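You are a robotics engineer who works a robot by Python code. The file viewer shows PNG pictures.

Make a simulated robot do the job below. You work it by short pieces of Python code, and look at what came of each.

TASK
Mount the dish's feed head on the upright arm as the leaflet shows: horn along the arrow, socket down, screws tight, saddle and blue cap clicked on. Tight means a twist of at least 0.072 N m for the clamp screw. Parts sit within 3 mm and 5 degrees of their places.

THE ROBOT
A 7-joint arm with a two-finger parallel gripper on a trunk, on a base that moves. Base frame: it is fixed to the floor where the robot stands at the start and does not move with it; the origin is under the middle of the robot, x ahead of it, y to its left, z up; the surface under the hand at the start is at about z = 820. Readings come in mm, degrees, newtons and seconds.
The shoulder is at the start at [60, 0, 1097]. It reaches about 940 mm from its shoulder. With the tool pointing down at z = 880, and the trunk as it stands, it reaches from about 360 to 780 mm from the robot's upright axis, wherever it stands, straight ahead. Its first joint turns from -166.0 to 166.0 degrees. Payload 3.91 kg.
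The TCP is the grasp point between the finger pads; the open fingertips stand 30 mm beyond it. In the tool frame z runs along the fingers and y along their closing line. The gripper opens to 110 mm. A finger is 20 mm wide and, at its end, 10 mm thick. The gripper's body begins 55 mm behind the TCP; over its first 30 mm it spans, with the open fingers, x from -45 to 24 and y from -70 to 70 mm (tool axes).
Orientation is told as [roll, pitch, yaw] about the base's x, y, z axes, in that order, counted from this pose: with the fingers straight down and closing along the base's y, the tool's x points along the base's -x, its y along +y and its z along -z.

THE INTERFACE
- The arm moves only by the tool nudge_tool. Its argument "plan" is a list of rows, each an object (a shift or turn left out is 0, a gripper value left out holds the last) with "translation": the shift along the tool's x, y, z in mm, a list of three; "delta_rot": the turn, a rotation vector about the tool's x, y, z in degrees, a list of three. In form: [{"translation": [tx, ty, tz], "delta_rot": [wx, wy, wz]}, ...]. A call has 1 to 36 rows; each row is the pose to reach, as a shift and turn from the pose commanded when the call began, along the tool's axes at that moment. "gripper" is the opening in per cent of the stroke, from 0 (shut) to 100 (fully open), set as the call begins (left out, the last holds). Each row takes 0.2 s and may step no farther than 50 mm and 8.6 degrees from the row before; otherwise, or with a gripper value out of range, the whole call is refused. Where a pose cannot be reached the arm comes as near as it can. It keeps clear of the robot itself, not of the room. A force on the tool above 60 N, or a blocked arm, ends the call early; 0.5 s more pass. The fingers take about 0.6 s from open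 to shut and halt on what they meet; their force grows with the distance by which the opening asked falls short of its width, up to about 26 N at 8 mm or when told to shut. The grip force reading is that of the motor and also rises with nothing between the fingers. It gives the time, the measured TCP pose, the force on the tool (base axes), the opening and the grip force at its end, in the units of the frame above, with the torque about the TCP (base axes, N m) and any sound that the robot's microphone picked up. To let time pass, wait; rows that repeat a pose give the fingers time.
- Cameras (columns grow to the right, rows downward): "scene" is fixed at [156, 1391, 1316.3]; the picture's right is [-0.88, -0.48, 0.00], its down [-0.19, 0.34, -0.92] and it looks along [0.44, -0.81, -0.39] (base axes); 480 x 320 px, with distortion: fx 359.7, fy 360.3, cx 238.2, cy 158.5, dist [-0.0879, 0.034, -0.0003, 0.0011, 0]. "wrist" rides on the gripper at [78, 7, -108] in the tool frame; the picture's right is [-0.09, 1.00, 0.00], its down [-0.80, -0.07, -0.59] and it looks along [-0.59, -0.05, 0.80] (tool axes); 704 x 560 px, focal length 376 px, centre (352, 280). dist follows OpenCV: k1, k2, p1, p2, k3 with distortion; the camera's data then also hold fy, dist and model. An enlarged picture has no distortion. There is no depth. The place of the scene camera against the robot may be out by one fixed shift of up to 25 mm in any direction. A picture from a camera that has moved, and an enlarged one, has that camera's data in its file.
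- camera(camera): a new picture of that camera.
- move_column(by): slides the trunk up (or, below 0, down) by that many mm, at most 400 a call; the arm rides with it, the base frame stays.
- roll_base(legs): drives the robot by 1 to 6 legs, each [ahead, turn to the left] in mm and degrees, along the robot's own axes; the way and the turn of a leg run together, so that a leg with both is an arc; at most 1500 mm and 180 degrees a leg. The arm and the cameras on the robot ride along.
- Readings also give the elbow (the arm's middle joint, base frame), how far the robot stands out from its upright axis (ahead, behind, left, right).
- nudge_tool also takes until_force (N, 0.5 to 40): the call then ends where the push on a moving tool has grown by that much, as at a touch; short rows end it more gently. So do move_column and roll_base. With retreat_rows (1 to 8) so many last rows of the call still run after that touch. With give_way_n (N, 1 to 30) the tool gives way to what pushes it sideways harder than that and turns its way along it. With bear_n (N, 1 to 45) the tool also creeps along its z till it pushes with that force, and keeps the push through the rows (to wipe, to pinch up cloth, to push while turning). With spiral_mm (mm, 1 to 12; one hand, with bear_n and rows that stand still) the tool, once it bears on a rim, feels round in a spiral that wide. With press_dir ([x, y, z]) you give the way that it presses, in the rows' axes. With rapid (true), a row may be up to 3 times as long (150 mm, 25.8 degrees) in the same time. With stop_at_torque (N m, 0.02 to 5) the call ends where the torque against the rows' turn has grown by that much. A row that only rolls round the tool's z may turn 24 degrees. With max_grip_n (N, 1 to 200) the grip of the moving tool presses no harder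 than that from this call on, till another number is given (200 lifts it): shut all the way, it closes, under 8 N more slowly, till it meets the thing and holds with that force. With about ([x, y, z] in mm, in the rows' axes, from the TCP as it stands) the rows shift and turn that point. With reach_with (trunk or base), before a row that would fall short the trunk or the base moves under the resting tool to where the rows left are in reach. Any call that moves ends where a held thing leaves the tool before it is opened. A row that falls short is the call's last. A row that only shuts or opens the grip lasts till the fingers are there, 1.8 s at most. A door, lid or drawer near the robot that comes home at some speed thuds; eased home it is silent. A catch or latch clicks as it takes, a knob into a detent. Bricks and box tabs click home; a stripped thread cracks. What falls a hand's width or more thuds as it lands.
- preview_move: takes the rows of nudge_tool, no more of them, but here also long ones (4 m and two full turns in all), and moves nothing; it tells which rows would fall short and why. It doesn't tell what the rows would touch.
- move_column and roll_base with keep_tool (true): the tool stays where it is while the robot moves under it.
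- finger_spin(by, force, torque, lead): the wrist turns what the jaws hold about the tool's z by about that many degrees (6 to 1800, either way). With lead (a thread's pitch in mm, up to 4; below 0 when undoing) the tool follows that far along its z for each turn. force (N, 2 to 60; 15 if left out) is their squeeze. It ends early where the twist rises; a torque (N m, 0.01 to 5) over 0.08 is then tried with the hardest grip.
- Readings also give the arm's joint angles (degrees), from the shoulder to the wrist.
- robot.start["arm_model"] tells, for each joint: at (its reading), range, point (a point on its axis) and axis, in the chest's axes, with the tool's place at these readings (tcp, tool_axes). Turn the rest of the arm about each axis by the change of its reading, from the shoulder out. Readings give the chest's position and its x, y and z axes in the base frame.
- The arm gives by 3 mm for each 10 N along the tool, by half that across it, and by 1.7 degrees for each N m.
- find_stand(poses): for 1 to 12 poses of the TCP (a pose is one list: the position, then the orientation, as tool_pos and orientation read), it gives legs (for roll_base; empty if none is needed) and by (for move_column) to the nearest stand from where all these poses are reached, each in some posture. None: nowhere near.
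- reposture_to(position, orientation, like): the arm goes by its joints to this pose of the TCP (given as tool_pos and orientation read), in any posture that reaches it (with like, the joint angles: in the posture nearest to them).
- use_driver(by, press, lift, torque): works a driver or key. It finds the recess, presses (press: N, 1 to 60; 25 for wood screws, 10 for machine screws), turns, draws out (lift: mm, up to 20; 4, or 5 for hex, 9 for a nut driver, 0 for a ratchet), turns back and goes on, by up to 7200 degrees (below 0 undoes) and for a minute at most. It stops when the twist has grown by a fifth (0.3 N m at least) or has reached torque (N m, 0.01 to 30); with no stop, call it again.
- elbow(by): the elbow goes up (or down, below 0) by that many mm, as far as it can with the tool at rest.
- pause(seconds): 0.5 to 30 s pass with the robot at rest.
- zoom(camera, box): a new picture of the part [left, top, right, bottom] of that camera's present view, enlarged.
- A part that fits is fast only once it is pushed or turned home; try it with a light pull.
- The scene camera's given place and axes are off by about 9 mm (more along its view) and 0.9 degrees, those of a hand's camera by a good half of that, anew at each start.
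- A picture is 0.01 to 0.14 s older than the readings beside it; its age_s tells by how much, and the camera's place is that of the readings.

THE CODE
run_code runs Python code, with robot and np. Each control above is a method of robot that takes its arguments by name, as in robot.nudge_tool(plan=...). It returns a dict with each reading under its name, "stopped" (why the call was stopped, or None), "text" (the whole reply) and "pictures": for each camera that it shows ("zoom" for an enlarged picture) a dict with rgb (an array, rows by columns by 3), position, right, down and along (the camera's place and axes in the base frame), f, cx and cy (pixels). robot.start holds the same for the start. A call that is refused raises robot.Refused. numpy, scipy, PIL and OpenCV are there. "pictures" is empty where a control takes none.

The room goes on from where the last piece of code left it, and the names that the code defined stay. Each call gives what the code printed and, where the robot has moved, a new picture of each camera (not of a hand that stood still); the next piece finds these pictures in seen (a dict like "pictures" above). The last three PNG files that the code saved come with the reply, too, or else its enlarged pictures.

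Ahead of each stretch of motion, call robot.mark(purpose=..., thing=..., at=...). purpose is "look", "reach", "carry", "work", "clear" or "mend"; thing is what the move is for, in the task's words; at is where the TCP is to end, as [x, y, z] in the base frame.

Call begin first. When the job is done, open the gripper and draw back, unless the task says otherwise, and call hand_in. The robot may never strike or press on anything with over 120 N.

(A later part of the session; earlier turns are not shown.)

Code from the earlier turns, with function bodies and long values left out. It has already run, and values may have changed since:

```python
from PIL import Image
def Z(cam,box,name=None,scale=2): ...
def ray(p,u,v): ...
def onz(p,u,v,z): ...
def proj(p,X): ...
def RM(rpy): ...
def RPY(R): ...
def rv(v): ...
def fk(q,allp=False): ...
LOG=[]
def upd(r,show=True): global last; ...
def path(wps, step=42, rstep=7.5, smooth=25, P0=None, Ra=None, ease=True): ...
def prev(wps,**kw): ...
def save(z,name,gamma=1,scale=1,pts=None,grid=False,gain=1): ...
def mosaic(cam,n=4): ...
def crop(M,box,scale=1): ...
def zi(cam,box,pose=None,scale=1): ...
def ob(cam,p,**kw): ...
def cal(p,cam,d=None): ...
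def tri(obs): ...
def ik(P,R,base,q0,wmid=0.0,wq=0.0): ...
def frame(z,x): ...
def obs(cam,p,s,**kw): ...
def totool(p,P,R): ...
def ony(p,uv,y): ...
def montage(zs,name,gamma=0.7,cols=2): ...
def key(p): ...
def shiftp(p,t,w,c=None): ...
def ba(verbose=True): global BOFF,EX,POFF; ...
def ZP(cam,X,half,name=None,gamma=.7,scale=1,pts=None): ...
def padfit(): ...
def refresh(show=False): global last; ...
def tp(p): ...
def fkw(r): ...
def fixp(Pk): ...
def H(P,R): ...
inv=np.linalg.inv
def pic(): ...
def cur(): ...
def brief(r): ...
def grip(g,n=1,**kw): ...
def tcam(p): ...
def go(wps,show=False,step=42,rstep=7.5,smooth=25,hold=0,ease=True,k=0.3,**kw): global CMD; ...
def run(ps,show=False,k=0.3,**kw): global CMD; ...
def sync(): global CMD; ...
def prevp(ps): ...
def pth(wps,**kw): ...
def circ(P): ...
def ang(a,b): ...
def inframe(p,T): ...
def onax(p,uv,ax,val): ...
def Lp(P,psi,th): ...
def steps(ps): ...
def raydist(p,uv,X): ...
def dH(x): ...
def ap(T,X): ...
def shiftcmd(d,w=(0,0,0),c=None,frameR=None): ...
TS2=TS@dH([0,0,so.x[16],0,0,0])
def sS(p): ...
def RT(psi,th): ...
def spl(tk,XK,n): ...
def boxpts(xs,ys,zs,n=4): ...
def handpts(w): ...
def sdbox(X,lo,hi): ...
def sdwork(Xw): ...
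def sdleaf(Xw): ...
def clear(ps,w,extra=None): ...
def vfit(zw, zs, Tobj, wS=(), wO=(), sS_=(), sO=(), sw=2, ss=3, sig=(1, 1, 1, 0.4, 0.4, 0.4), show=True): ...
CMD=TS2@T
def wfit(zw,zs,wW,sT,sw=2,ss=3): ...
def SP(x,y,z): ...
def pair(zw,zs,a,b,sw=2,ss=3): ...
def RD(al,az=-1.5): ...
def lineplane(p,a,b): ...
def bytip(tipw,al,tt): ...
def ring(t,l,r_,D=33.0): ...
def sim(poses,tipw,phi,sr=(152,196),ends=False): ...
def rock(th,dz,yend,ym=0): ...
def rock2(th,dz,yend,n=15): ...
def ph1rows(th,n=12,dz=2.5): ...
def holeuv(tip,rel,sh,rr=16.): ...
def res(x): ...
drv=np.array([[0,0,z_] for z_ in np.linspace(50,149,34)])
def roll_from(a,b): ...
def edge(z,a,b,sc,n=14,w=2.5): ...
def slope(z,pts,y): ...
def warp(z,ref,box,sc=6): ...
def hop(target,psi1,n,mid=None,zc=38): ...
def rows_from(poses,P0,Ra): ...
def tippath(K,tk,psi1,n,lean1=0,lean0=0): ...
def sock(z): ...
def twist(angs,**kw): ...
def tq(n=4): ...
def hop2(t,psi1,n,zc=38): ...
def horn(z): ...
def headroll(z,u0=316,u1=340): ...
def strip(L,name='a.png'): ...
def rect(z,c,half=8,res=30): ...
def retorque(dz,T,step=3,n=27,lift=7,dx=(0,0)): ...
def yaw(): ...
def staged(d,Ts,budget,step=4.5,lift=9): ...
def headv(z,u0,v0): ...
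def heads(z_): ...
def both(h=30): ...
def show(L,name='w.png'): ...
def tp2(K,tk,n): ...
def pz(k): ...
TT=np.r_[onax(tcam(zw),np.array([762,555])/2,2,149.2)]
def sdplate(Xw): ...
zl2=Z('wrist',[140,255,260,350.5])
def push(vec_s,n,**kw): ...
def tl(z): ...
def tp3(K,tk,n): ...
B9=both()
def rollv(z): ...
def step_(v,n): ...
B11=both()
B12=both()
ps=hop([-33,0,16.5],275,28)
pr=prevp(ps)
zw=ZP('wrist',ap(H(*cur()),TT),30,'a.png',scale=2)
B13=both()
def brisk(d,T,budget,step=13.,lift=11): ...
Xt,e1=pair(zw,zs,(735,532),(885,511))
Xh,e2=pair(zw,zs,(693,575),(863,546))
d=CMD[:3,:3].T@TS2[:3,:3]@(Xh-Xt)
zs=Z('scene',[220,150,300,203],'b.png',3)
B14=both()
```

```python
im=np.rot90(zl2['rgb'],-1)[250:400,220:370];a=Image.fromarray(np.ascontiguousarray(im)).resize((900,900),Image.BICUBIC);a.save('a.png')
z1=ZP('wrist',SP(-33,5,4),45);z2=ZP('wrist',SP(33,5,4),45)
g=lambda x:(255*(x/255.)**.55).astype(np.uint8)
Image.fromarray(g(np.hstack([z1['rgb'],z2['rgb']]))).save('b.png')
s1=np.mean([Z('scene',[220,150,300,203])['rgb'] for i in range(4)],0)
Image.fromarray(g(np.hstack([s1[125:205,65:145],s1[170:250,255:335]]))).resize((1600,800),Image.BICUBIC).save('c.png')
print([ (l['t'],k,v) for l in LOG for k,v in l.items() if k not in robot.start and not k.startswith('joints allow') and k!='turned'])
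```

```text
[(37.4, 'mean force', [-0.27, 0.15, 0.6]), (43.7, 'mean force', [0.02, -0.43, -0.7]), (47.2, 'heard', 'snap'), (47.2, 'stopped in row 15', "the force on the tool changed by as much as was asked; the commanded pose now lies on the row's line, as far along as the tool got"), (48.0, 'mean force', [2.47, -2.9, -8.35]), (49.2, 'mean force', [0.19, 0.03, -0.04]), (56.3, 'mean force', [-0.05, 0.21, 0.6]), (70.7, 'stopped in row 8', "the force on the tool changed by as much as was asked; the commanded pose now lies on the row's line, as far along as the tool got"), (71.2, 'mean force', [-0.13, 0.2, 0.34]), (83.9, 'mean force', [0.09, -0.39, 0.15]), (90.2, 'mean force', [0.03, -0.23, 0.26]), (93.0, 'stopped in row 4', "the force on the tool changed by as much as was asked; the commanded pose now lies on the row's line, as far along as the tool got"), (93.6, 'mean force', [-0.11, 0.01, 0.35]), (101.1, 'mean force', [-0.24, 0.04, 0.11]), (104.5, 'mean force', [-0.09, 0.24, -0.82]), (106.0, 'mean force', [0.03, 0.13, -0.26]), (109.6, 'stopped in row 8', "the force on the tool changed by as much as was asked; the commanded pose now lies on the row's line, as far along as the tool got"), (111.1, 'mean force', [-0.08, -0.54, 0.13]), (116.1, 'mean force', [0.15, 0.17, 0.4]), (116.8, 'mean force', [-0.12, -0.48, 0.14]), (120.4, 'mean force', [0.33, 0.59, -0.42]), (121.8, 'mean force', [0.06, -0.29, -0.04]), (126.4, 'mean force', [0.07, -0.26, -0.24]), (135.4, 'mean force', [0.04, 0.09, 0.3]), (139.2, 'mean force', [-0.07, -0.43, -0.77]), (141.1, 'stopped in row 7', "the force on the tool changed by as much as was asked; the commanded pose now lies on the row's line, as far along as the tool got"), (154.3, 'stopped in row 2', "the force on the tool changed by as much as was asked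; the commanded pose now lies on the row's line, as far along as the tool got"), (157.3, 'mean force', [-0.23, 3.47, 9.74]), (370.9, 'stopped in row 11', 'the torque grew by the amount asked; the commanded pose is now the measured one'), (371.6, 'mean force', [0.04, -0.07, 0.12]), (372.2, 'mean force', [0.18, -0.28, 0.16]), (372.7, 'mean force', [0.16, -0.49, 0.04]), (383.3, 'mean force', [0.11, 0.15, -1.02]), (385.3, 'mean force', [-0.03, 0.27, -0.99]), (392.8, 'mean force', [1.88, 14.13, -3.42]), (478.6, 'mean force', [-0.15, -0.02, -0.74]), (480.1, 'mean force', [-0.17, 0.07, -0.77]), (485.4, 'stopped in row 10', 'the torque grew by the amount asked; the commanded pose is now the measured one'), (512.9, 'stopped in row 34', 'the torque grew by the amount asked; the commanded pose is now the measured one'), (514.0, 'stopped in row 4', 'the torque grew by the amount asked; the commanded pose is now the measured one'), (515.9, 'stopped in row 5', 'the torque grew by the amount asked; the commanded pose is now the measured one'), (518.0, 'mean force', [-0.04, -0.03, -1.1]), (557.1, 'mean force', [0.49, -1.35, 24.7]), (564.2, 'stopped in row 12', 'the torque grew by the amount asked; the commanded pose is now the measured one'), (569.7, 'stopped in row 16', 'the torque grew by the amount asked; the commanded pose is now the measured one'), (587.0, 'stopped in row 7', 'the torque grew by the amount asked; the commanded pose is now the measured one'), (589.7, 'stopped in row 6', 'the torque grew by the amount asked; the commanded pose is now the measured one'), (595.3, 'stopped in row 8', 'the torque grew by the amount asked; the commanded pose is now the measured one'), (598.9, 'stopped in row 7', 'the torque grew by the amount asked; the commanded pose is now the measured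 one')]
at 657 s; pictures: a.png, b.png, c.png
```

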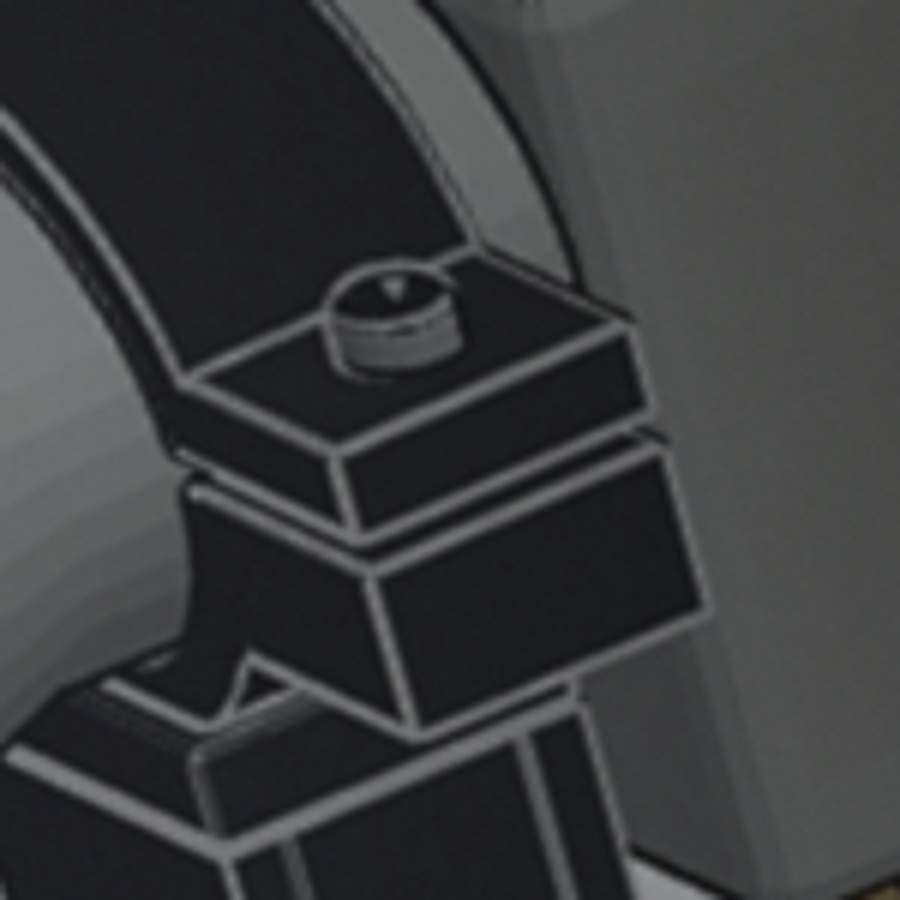

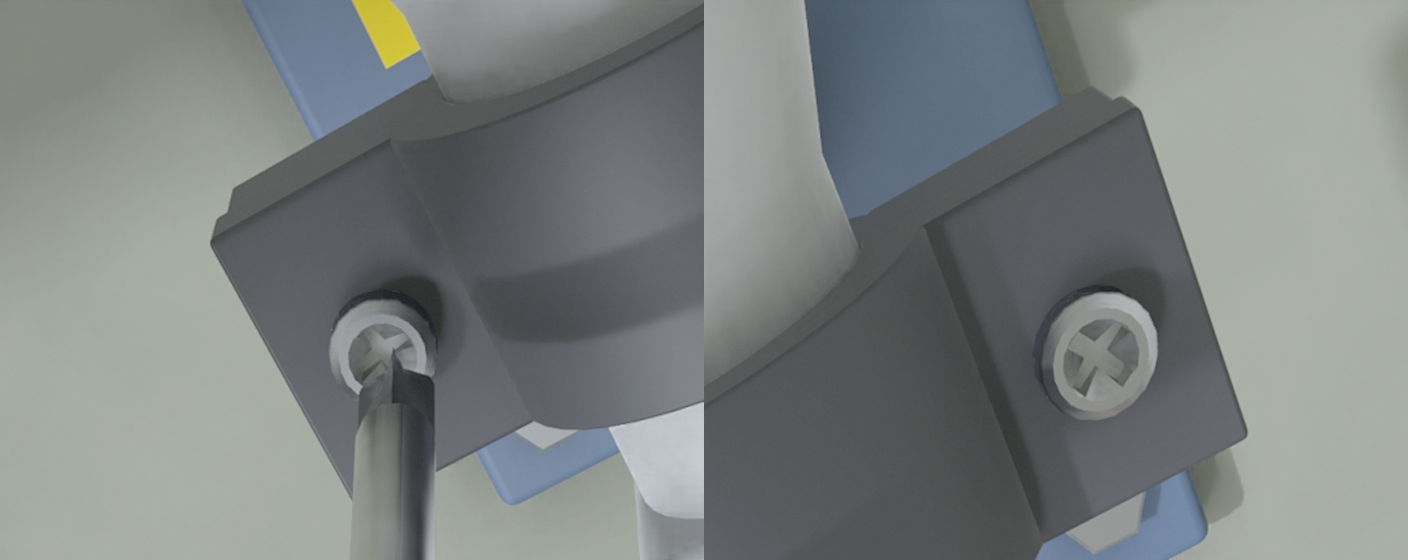

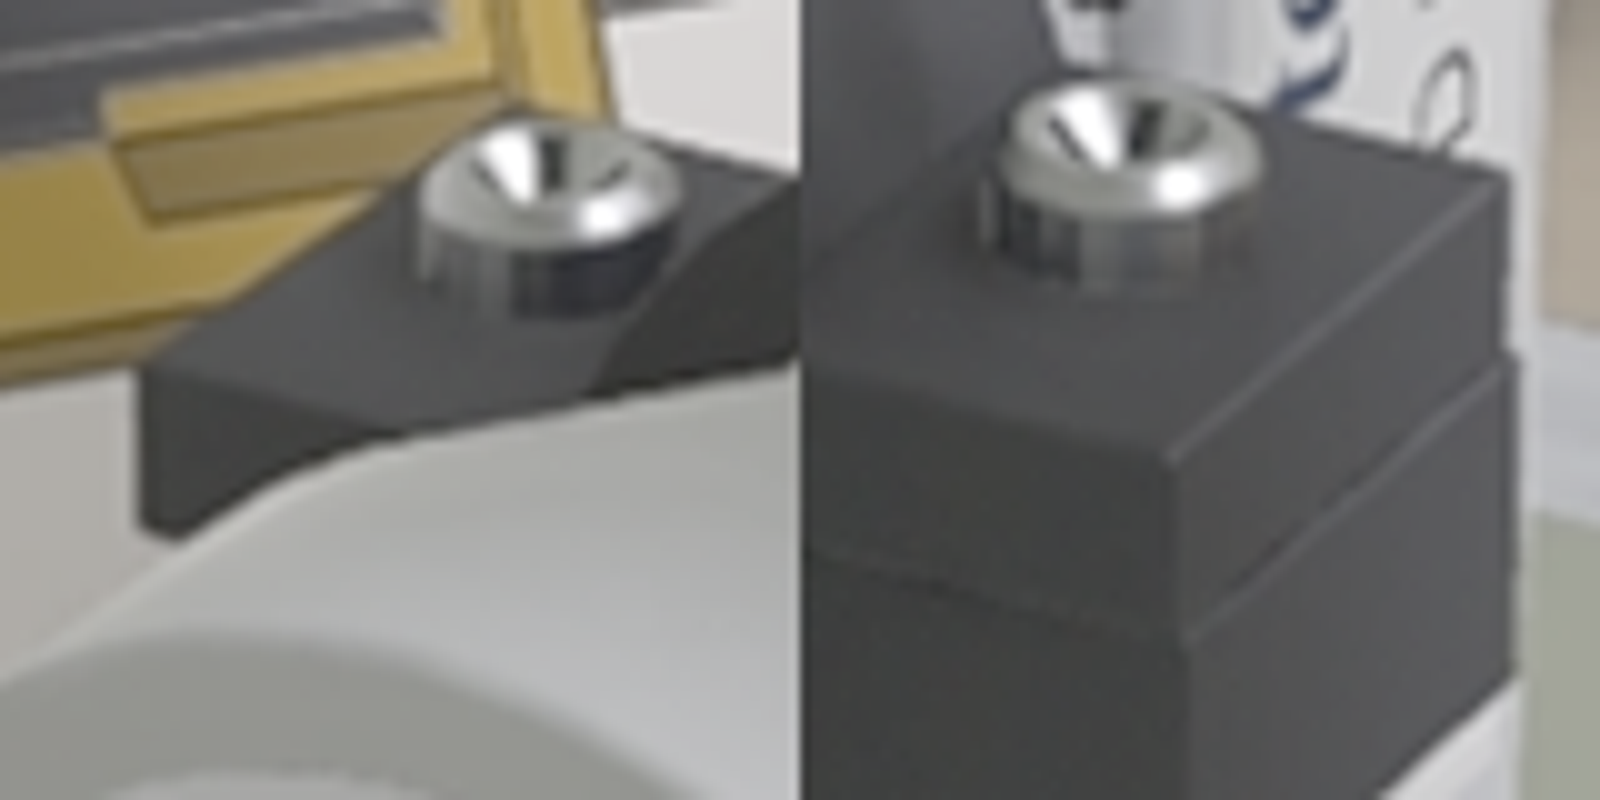

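```python
cs=sS(zs)
def sc(u,v,left): return np.array([65+u/10,125+v/10]) if left else np.array([255+(u-800)/10,170+v/10])
for n_,zz,uw,us in (('clamp near-front top',z1,(213,242),sc(1172,460,False)),('clamp far-front top',z2,(1141-704,110),sc(137,365,True)),('clamp far-back top',z2,(1248-704,433),sc(520,100,True)),('near head',z1,(381,360),sc(1130,130,False)),('far head',z2,(1101-704,358),sc(550,165,True)),('saddle near-front bottom',z1,(234,188),np.array([880,802])/3)):
    c_=inframe(cal(zz,'w'),TS2);X=tri([(c_,np.array(uw,float)),(cs,us)]);print(n_,X,raydist(c_,np.array(uw,float),X))
for n_,us,ax,val in (('saddle near-front top',sc(1190,645,False),1,13),('saddle near-back top',sc(1520,355,False),1,-13),('saddle near-front bottom',np.array([880,802])/3,1,13),('saddle far-front top',np.array([241,546])/3,1,13),('near head',sc(1130,130,False),1,0),('far head',sc(550,165,True),1,0)):
    print(n_,onax(cs,us,ax,val))
```

```text
clamp near-front top [-41.55  13.55   6.97] [-0.21  0.29 -0.02]
clamp far-front top [42.02 13.58  7.99] [-0.14  0.21 -0.06]
clamp far-back top [ 41.88 -11.6    8.24] [-0.21  0.31 -0.12]
near head [-32.99  -0.2   11.35] [-0.13  0.18 -0.02]
far head [33.21  0.08 12.24] [-0.13  0.19 -0.06]
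saddle near-front bottom [-41.57  12.62 -12.6 ] [-0.29  0.41 -0.02]
saddle near-front top [-42.4   13.     0.21]
saddle near-back top [-41.71 -13.    -0.39]
saddle near-front bottom [-42.31  13.   -12.08]
saddle far-front top [41.65 13.   -0.09]
near head [-33.33   0.    11.59]
far head [32.98  0.   12.28]
at 657 s; pictures: none, as the robot has not moved
```

```python
sync();t0=ap(inv(TS2),ap(CMD,TT));dv=CMD[:3,:3].T@TS2[:3,:3]@(np.array([-33,0,16.5])-t0);A=186-yaw();print(t0,dv,A)
robot.mark(purpose='reach',thing='clamp screw',at=[float(v) for v in SP(-33,0,16.5)-RT(186,90)@TT])
w=np.array([.5,1,1,1,1,1,1,.5]);w=np.cumsum(w)/w.sum()
r=upd(robot.nudge_tool(plan=[dict(translation=[float(x) for x in dv*u*.7],delta_rot=[0,0,float(-A*u)]) for u in w],about=[float(v) for v in TT]),False);brief(r);sync();print(r['joint angles'],yaw())
zw=ZP('wrist',ap(H(*cur()),TT),30,'a.png',scale=2)
zs=Z('scene',[220,150,300,203],'b.png',3);print(headroll(zs),horn(zs),heads(zs))
```

```text
[-31.56   0.56  15.63] [-1.08 -1.1  -0.87] 122.65246395703518
t 659.5 pos [ 441.28  778.54 1146.66] ori [ 11.67  -0.15 -83.69] F [-0.6, -0.5, -0.4] T [-0.01, -0.01, 0.02] w 31.6 g 25.4 stop None {}
[-22.1, -13.6, 1.8, 110.3, 0.5, 83.6, 15.7] -174.0293159820915
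roll -1.10  slide -0.54 (array([320.4, 797.3]), array([ 0.  , 62.64,  0.3 ])) near 71.14 far 57.56
at 659 s; pictures: scene, wrist, a.png, b.png
```

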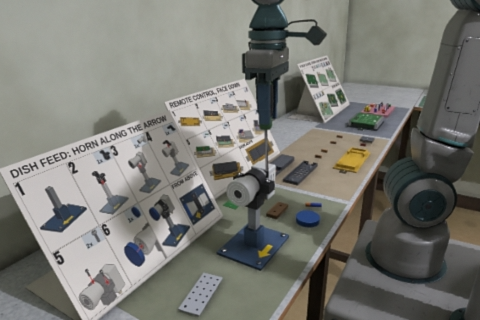

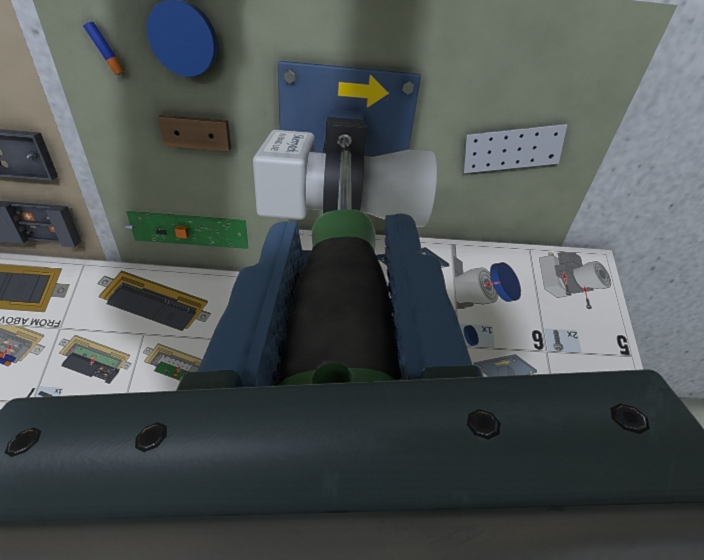

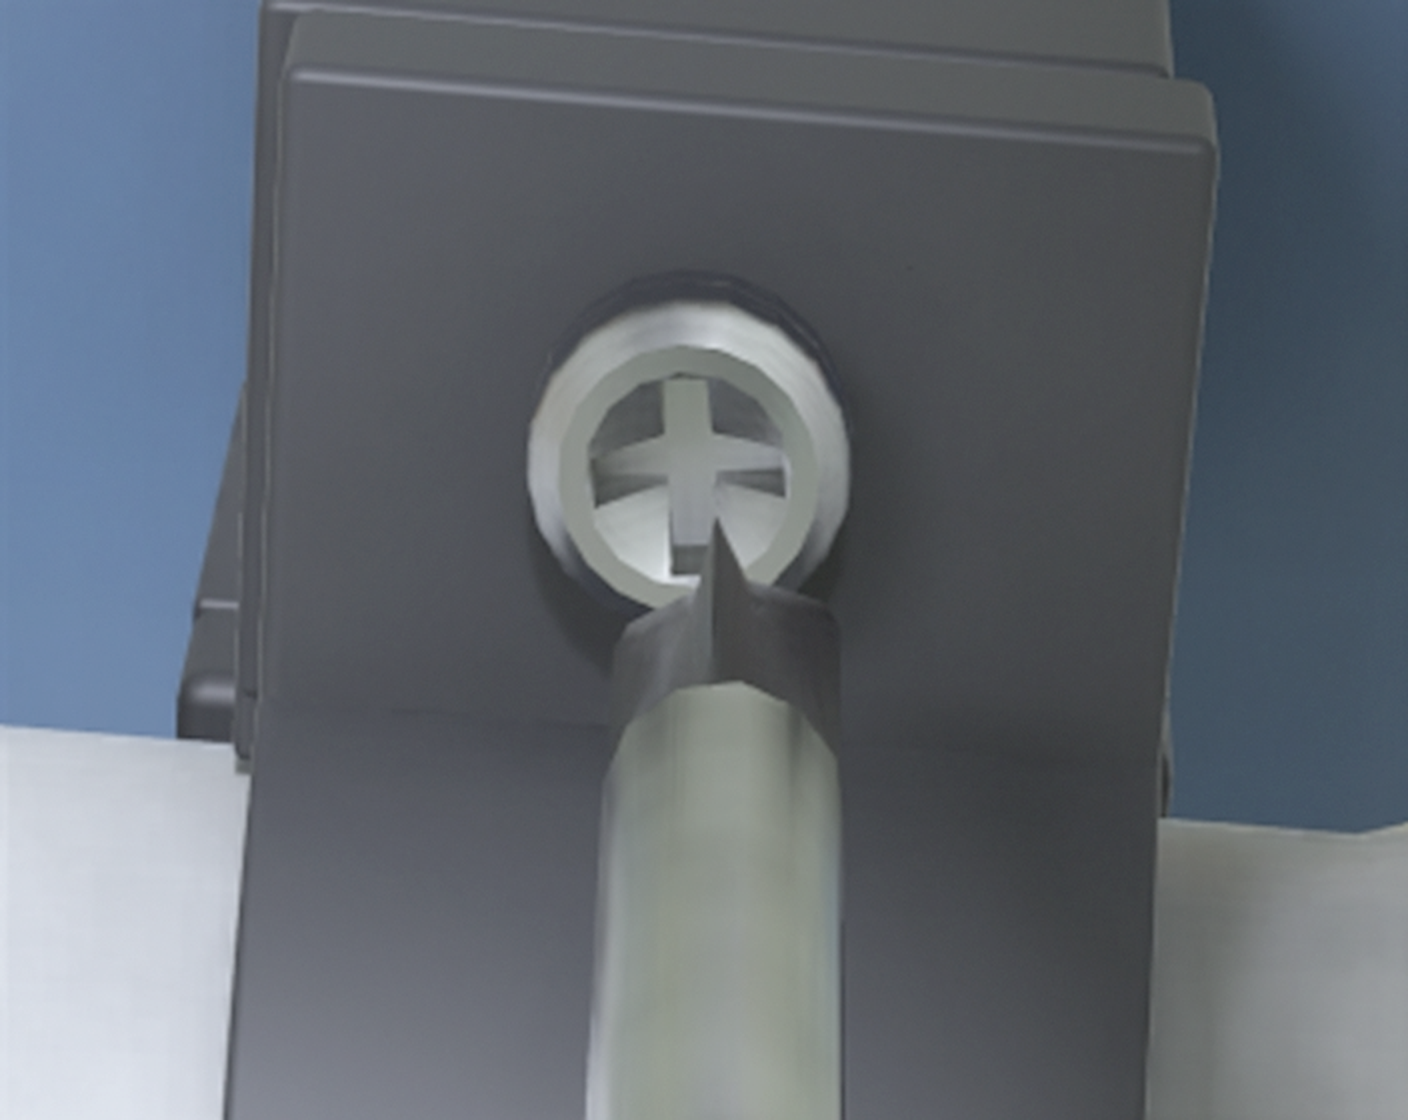

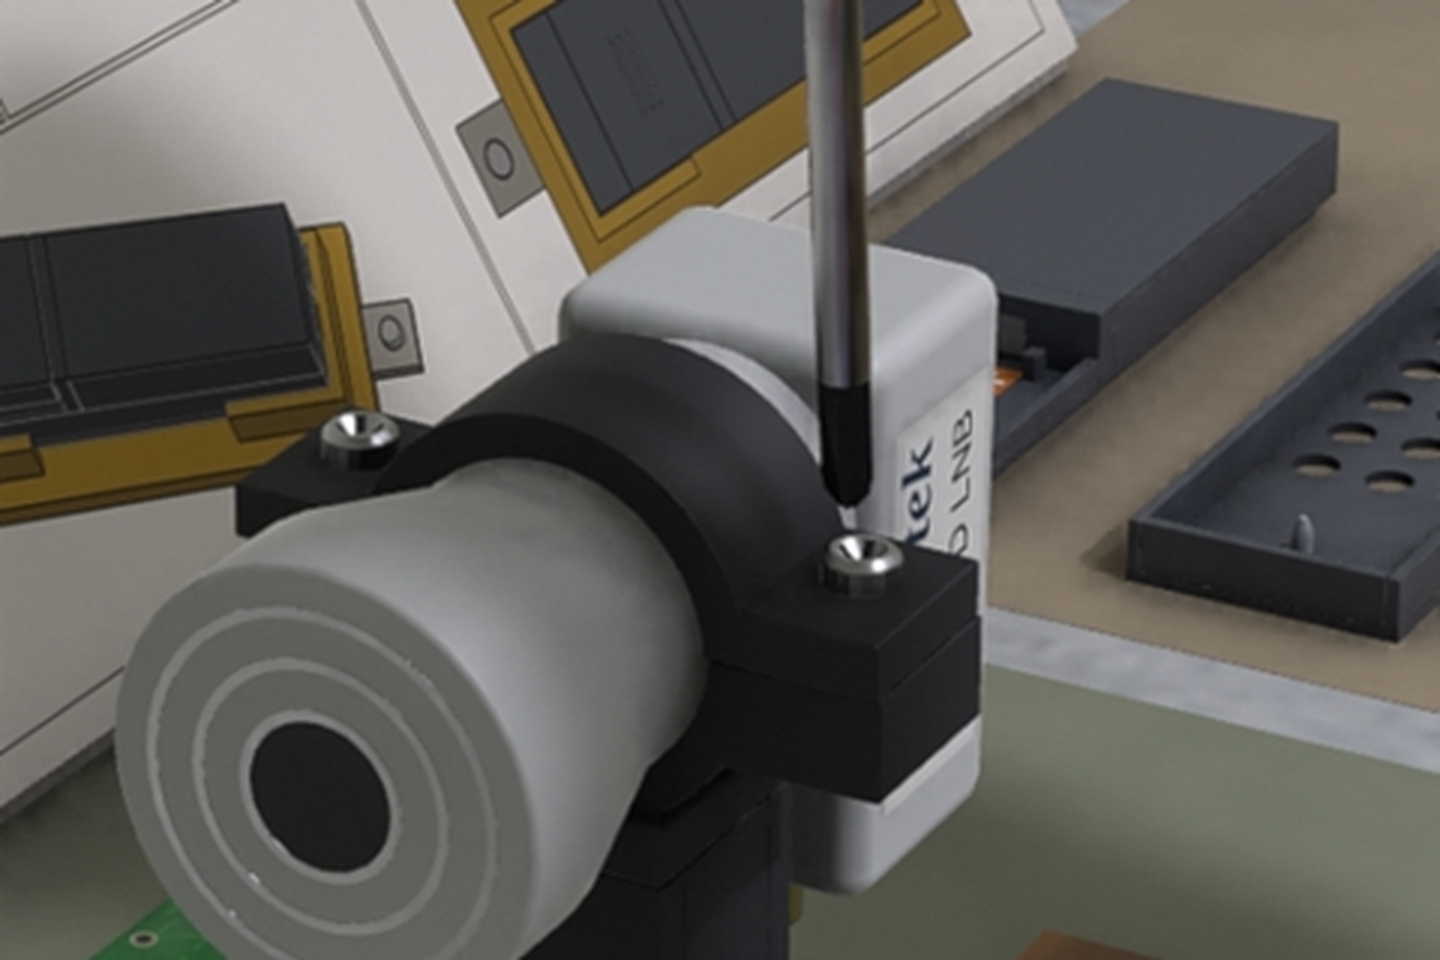

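```python
def brisk(d,T,budget,step=8.,lift=11):
    y0=yaw();base=[float(d[0]),float(d[1]),float(d[2]+3)]
    rows=[dict(translation=[base[0],base[1],base[2]*t],delta_rot=[0,0,0]) for t in (.3,.7,1,1)]
    n=int(min(32,budget/step));rows+=[dict(translation=base,delta_rot=[0,0,float(step*(i-.4))]) for i in range(1,n+1)]
    r1=upd(robot.nudge_tool(plan=rows,about=[float(v) for v in TT],bear_n=10,stop_at_torque=T),False)
    z_=ap(inv(TS2),np.array(r1['tool_pos']))[2]-TT[2]
    r=upd(robot.nudge_tool(plan=[dict(translation=[0,0,-float((19-z_+(0 if r1['stopped'] else 2))*t)],delta_rot=[0,0,-a]) for t,a in ((.5,1),(1,3))],about=[float(v) for v in TT]),False)
    print('t',r1['t'],'tip z',z_,r1['force'],r1['ft_torque'],r1['stopped'],r1.get('heard'));brief(r);sync();print('turned',(y0-yaw()+30)%360-30+3,r['joint angles'])
Xt,e1=pair(zw,zs,(727,606),(848,505));Xh,e2=pair(zw,zs,(690,477),(863,548));sync();d=CMD[:3,:3].T@TS2[:3,:3]@(Xh-Xt);print(Xt,Xh,e1,e2,d,yaw())
assert np.hypot(d[0],d[1])<3.4 and 1.5<d[2]<6.5
robot.mark(purpose='work',thing='clamp screw',at=[float(v) for v in CMD[:3,3]+[0,0,-8]])
brisk(d,.13,152)
zs=Z('scene',[220,150,300,203],'b.png',3);print(headroll(zs),horn(zs),heads(zs))
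B15=both();show([B13,B14,B15],'c.png');print(yaw())
```

```text
[-31.92   1.94  17.62] [-33.46   0.73  12.08] [-0.09  0.29 -0.03] [-0.03  0.09 -0.01] [ 1.68 -0.94  5.55] -174.0293159820915
t 663.2 tip z 8.932193058699056 [-1.4, -1.1, 0.5] [-0.16, 0.16, 0.01] stopped in row 17: the torque grew by the amount asked; the commanded pose is now the measured one None
t 664.1 pos [ 442.09  776.1  1146.13] ori [  11.93   -0.2  -164.48] F [0.0, 0.4, -0.7] T [-0.01, 0.03, 0.01] w 32.8 g 26.1 stop None {}
turned 83.7992631806701 [-8.5, -14.1, 12.1, 110.2, 3.0, 83.7, 92.7]
roll -0.89  slide -1.46 (array([326.5, 793.3]), array([ 0.  , 61.38,  0.21])) near 71.28 far 57.42
105.15027168465724
at 665 s; pictures: scene, wrist, b.png, c.png
```

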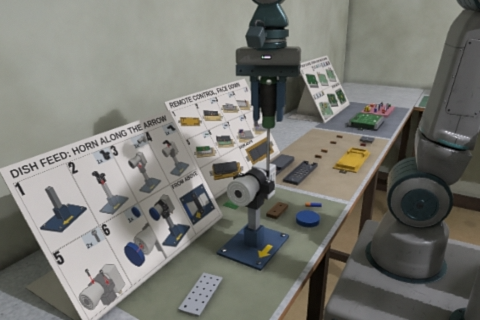

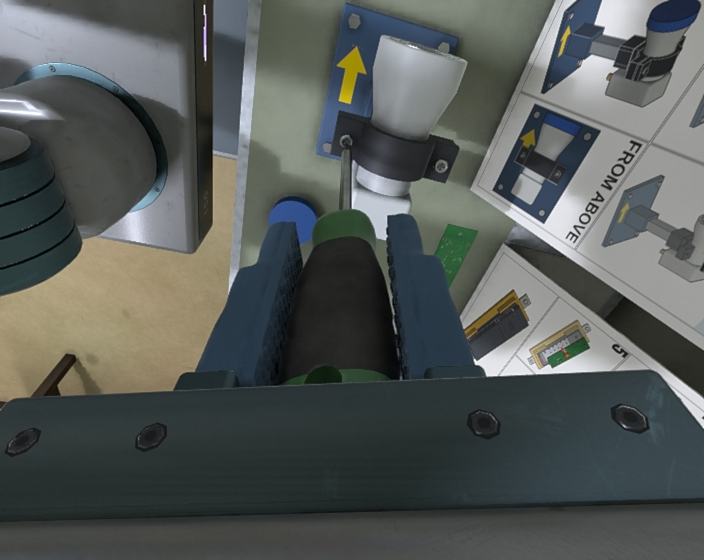

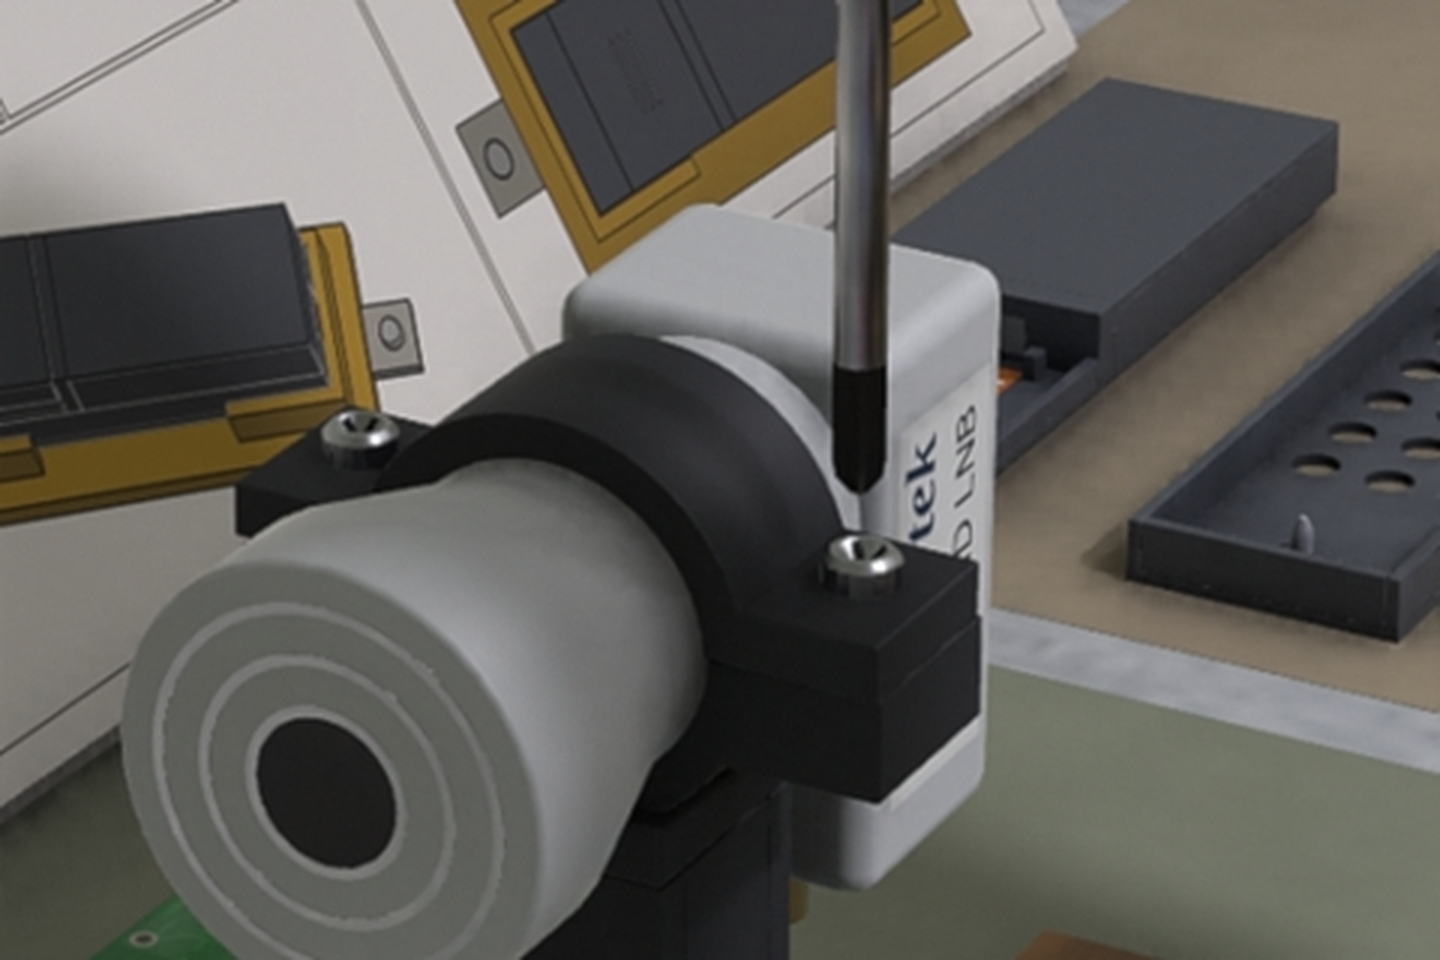

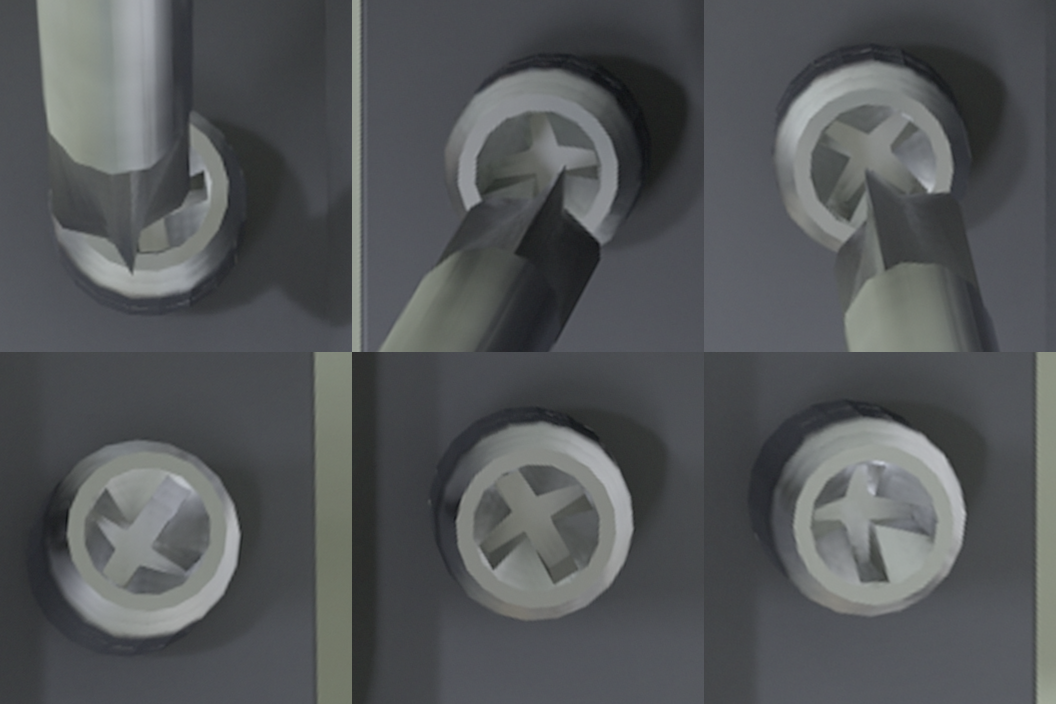

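```python
def hs(z): return onax(sS(z),horn(z)[0]/3,2,.28)[:2]-[0,64]
for uv in ((305.1,801.5),(307.9,802.3),(319.1,803.2),(317.4,805.3),(307.6,801.9),(313.4,802.7),(320.2,797.7),(326.5,793.3)): print(uv,onax(sS(zs),np.array(uv)/3,2,.28)[:2]-[0,64])
print(LOG[108]['orientation'],ap(inv(TS2),np.array(LOG[108]['tool_pos'])))
sync();f0=ap(inv(TS2),ap(CMD,TT));FP=np.array([10,24,28.])
P_,R_=pz([0,-65,0,100,6,0]);t1=ap(inv(TS2),P_+R_@TT);print(t1,P_)
K=[np.r_[f0,yaw(),0,0],[-39,-12,24,104,0,0],[-41,-50,10,102,1,0],[-32,-72,-45,100,4,0],np.r_[t1+[-1,-5,14],100,6,0],np.r_[t1,100,6,0]]
ps=tp3(K,[0,1.5,4,7,10.5,13],13);print(steps(ps));a=clear(ps,32.8,drv);print(a[:,0].round(1));pr=prevp(ps)
```

```text
(305.1, 801.5) [0.95 0.24]
(307.9, 802.3) [0.59 0.25]
(319.1, 803.2) [-0.57 -0.17]
(317.4, 805.3) [-0.67  0.33]
(307.6, 801.9) [0.66 0.18]
(313.4, 802.7) [0.02 0.03]
(320.2, 797.7) [-0.01 -1.31]
(326.5, 793.3) [-0.07 -2.51]
[-0.1, -0.7, -93.6] [ -2.51 -66.35  30.43]
[ -22.76  -68.13 -122.2 ] [ 448.12  691.55 1004.92]
(np.float64(23.84283067354306), np.float64(1.4066015606513105))
clearance work/leaflet/table [  6.24 149.59  36.74] [12 12 12]
[15.5 16.8 17.  17.3 15.6 15.2 15.7 15.  12.9 11.1 11.   9.1  6.2]
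13 every row is in reach
at 665 s; pictures: scene, wrist
```

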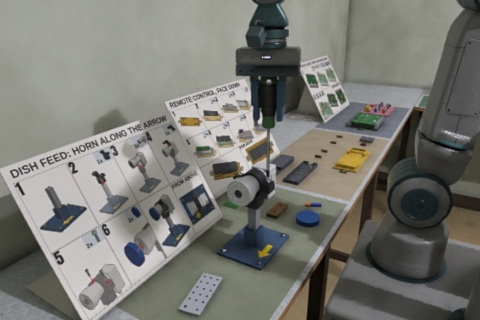

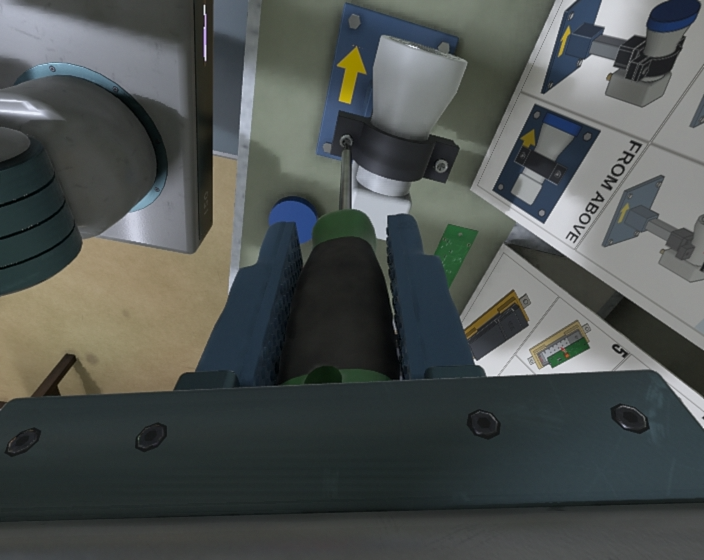

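```python
P_,R_=pz([0,-66.5,0,100,6,0]);t1=ap(inv(TS2),P_+R_@TT)
K=[np.r_[f0,yaw(),0,0],[-39,-12,24,104,0,0],[-41,-50,10,102,1,0],[-32,-74,-45,100,4,0],np.r_[t1+[-1,-5,14],100,6,0],np.r_[t1,100,6,0]]
ps=tp3(K,[0,1.5,4,7,10.5,13],13)
robot.mark(purpose='mend',thing='feed head',at=[float(v) for v in pz([0,-57,0,100,6,0])[0]])
r=run(ps);print(ap(inv(TS2),ap(H(*cur()),FP)))
Rk=cur()[1].T@TS2[:3,:3];tot=0;Fy=0
for i in range(16):
    s=7.0 if i==0 else (2.0 if Fy<9 else 1.0 if Fy<15 else .5 if Fy<19 else .15)
    r=step_([0,s,0],max(3,int(s)));tot+=s;Fy=-r['force'][1]
    zs=Z('scene',[220,150,300,203]);h_=hs(zs);print(i,round(tot,1),r['t'],r['force'],h_,heads(zs))
    if h_[1]>0.7 or Fy>24 or tot>22: break
r=step_([0,-12,3],2);brief(r);sync()
zs=Z('scene',[220,150,300,203],'b.png',3);print(headroll(zs),hs(zs),heads(zs))
B16=both(40);show([B15,B16],'c.png')
```

```text
t 668.3 pos [ 449.48  689.94 1004.32] ori [   6.1     1.2  -169.32] F [-0.8, -0.1, -2.0] T [-0.02, 0.02, -0.02] w 32.8 g 26.0 stop None {}
  q [-3.2, -11.1, -0.4, 132.1, 7.0, 59.0, 76.9] elbow [129.0, 664.1, 1357.1] chest z 975.3
[  1.26 -66.37  -0.64]
0 7.0 670.3 [0.7, -2.1, -0.1] [-0.03 -2.43] near 71.30 far 57.31
1 9.0 671.3 [2.5, -4.9, -2.5] [-0.02 -1.98] near 71.31 far 57.31
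2 11.0 672.1 [-1.7, -7.4, -0.2] [ 0.12 -1.74] near 71.24 far 57.26
3 13.0 673.0 [0.3, -9.9, -0.4] [ 0.02 -0.58] near 71.21 far 57.28
4 14.0 674.0 [0.4, -11.9, -0.1] [0.22 1.33] near 71.24 far 57.30
t 675.0 pos [ 448.64  691.88 1008.68] ori [   5.99    1.57 -169.36] F [0.9, 0.2, -1.5] T [0.0, 0.01, 0.01] w 32.8 g 25.7 stop None {}
roll -0.35  slide 1.95 [0.32 1.65] near 71.14 far 57.31
at 675 s; pictures: scene, wrist, b.png, c.png
```

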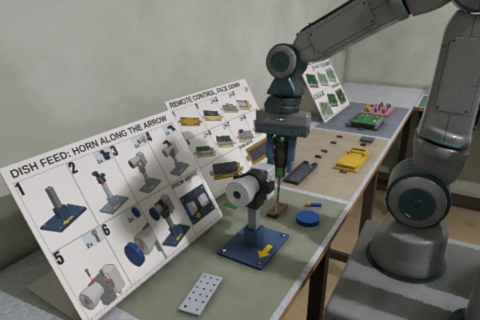

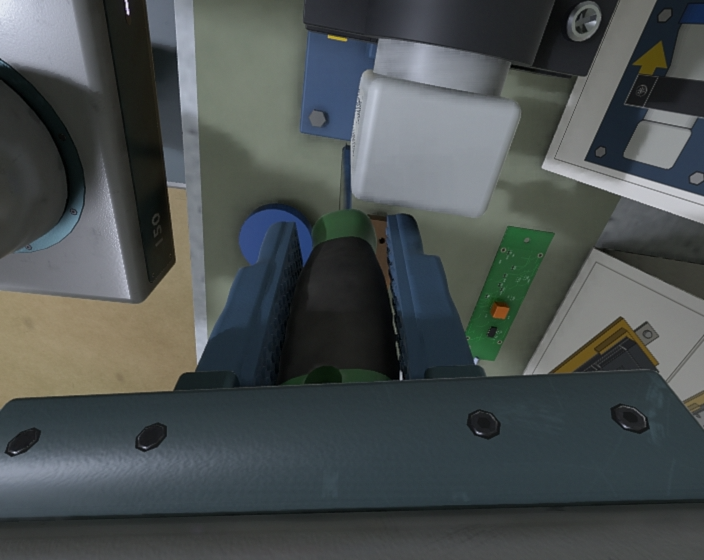

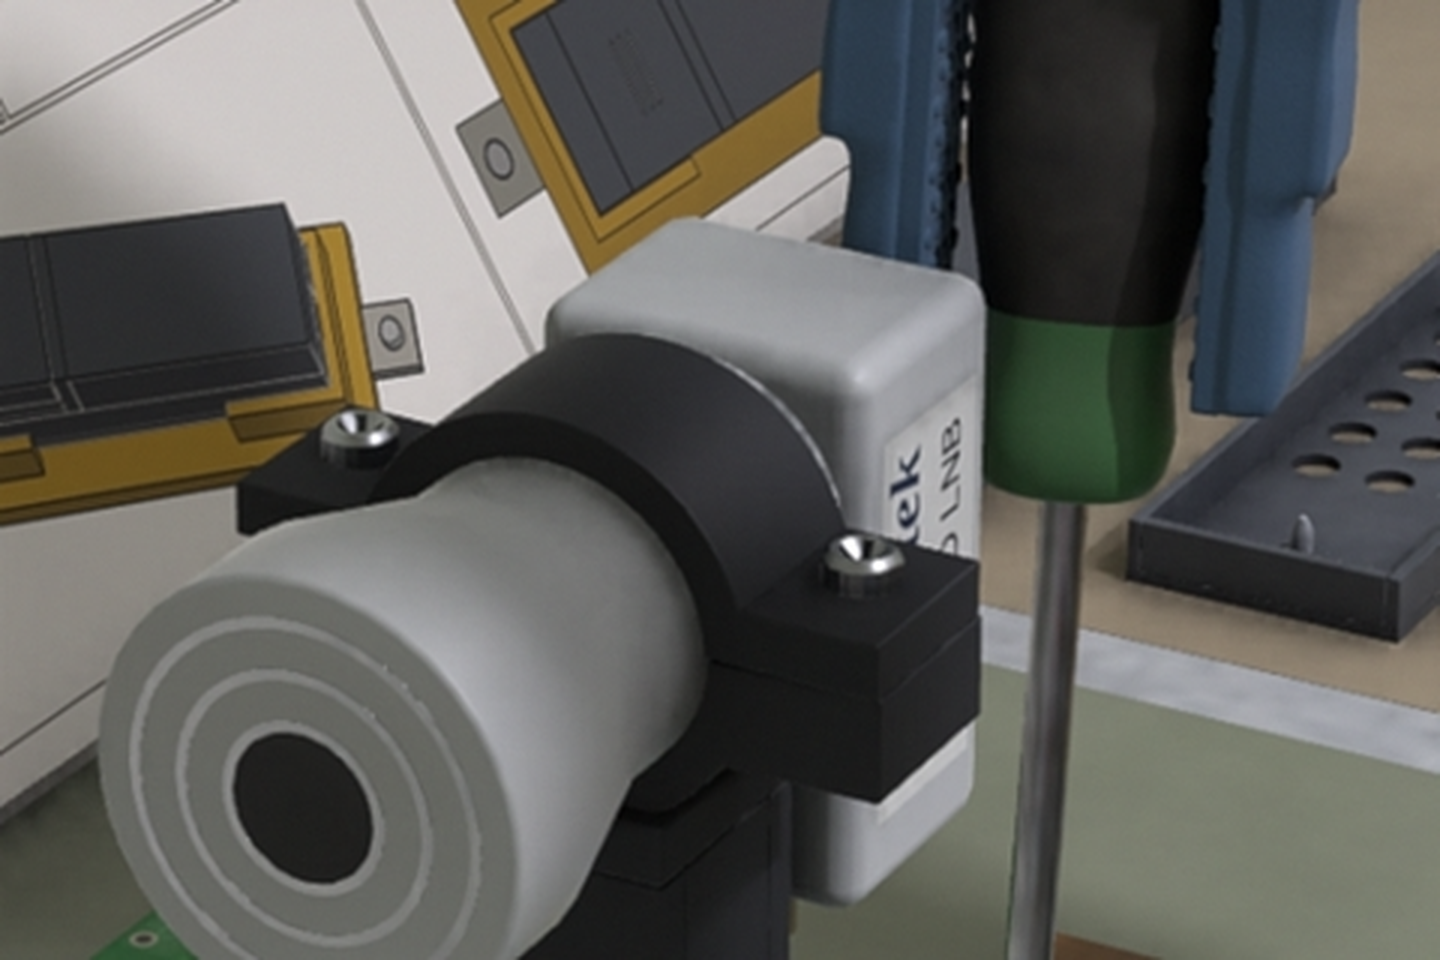

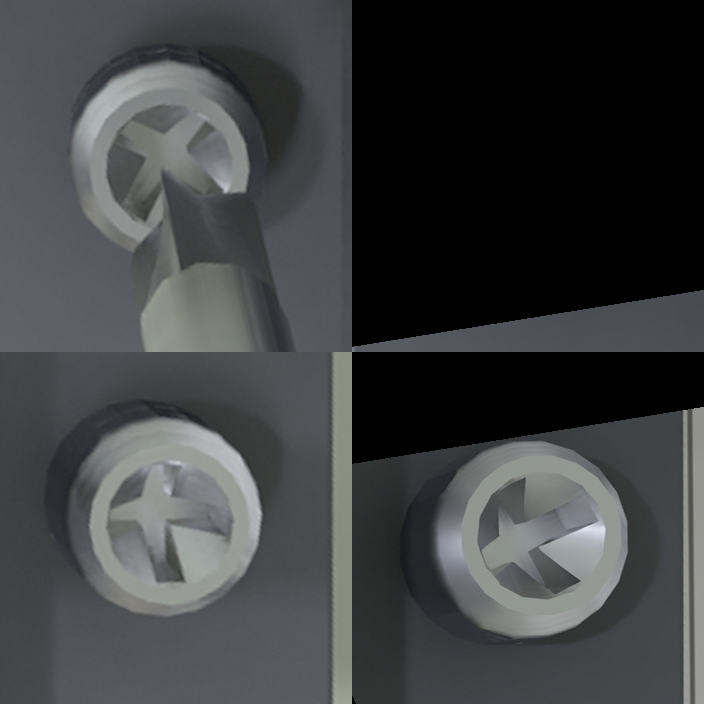

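```python
sync();f0=ap(inv(TS2),ap(CMD,TT))
K=[np.r_[f0,100,6,0],np.r_[f0+[-3,-5,16],100,6,0],[-34,-74,-45,112,4,0],[-42,-48,12,146,1,0],[-38,-10,25,176,0,0],[-33,0,17,186,0,0]]
ps=tp3(K,[0,2,6,10.5,14.5,17],17);a=clear(ps,32.8,drv);print(a[:,0].round(1),steps(ps));pr=prevp(ps);assert 'every row' in pr['text'] and steps(ps)[1]<8.6
robot.mark(purpose='reach',thing='clamp screw',at=[float(v) for v in ps[-1][0]])
r=run(ps)
zw=ZP('wrist',ap(H(*cur()),TT),30,'a.png',scale=2)
zs=Z('scene',[220,150,300,203],'b.png',3);print(headroll(zs),hs(zs),heads(zs),yaw())
```

```text
clearance work/leaflet/table [  8.41 152.76  47.53] [0 0 0]
[ 8.4 10.3 10.9 16.6 17.1 18.3 18.1 17.  17.5 19.  19.3 18.9 18.1 18.2 17.  14.8 12.5] (np.float64(17.09097090729813), np.float64(8.529335298974045))
17 every row is in reach
t 678.7 pos [ 440.31  778.12 1145.86] ori [ 11.75  -0.06 -83.76] F [0.1, -0.4, -1.1] T [0.01, 0.02, 0.02] w 32.8 g 26.1 stop None {}
  q [-21.3, -13.7, 2.4, 110.5, 0.6, 83.3, 15.6] elbow [114.7, 646.9, 1355.0] chest z 975.4
roll -0.39  slide 1.96 [0.23 1.76] near 71.13 far 57.30 -174.10159891678003
at 679 s; pictures: scene, wrist, a.png, b.png
```

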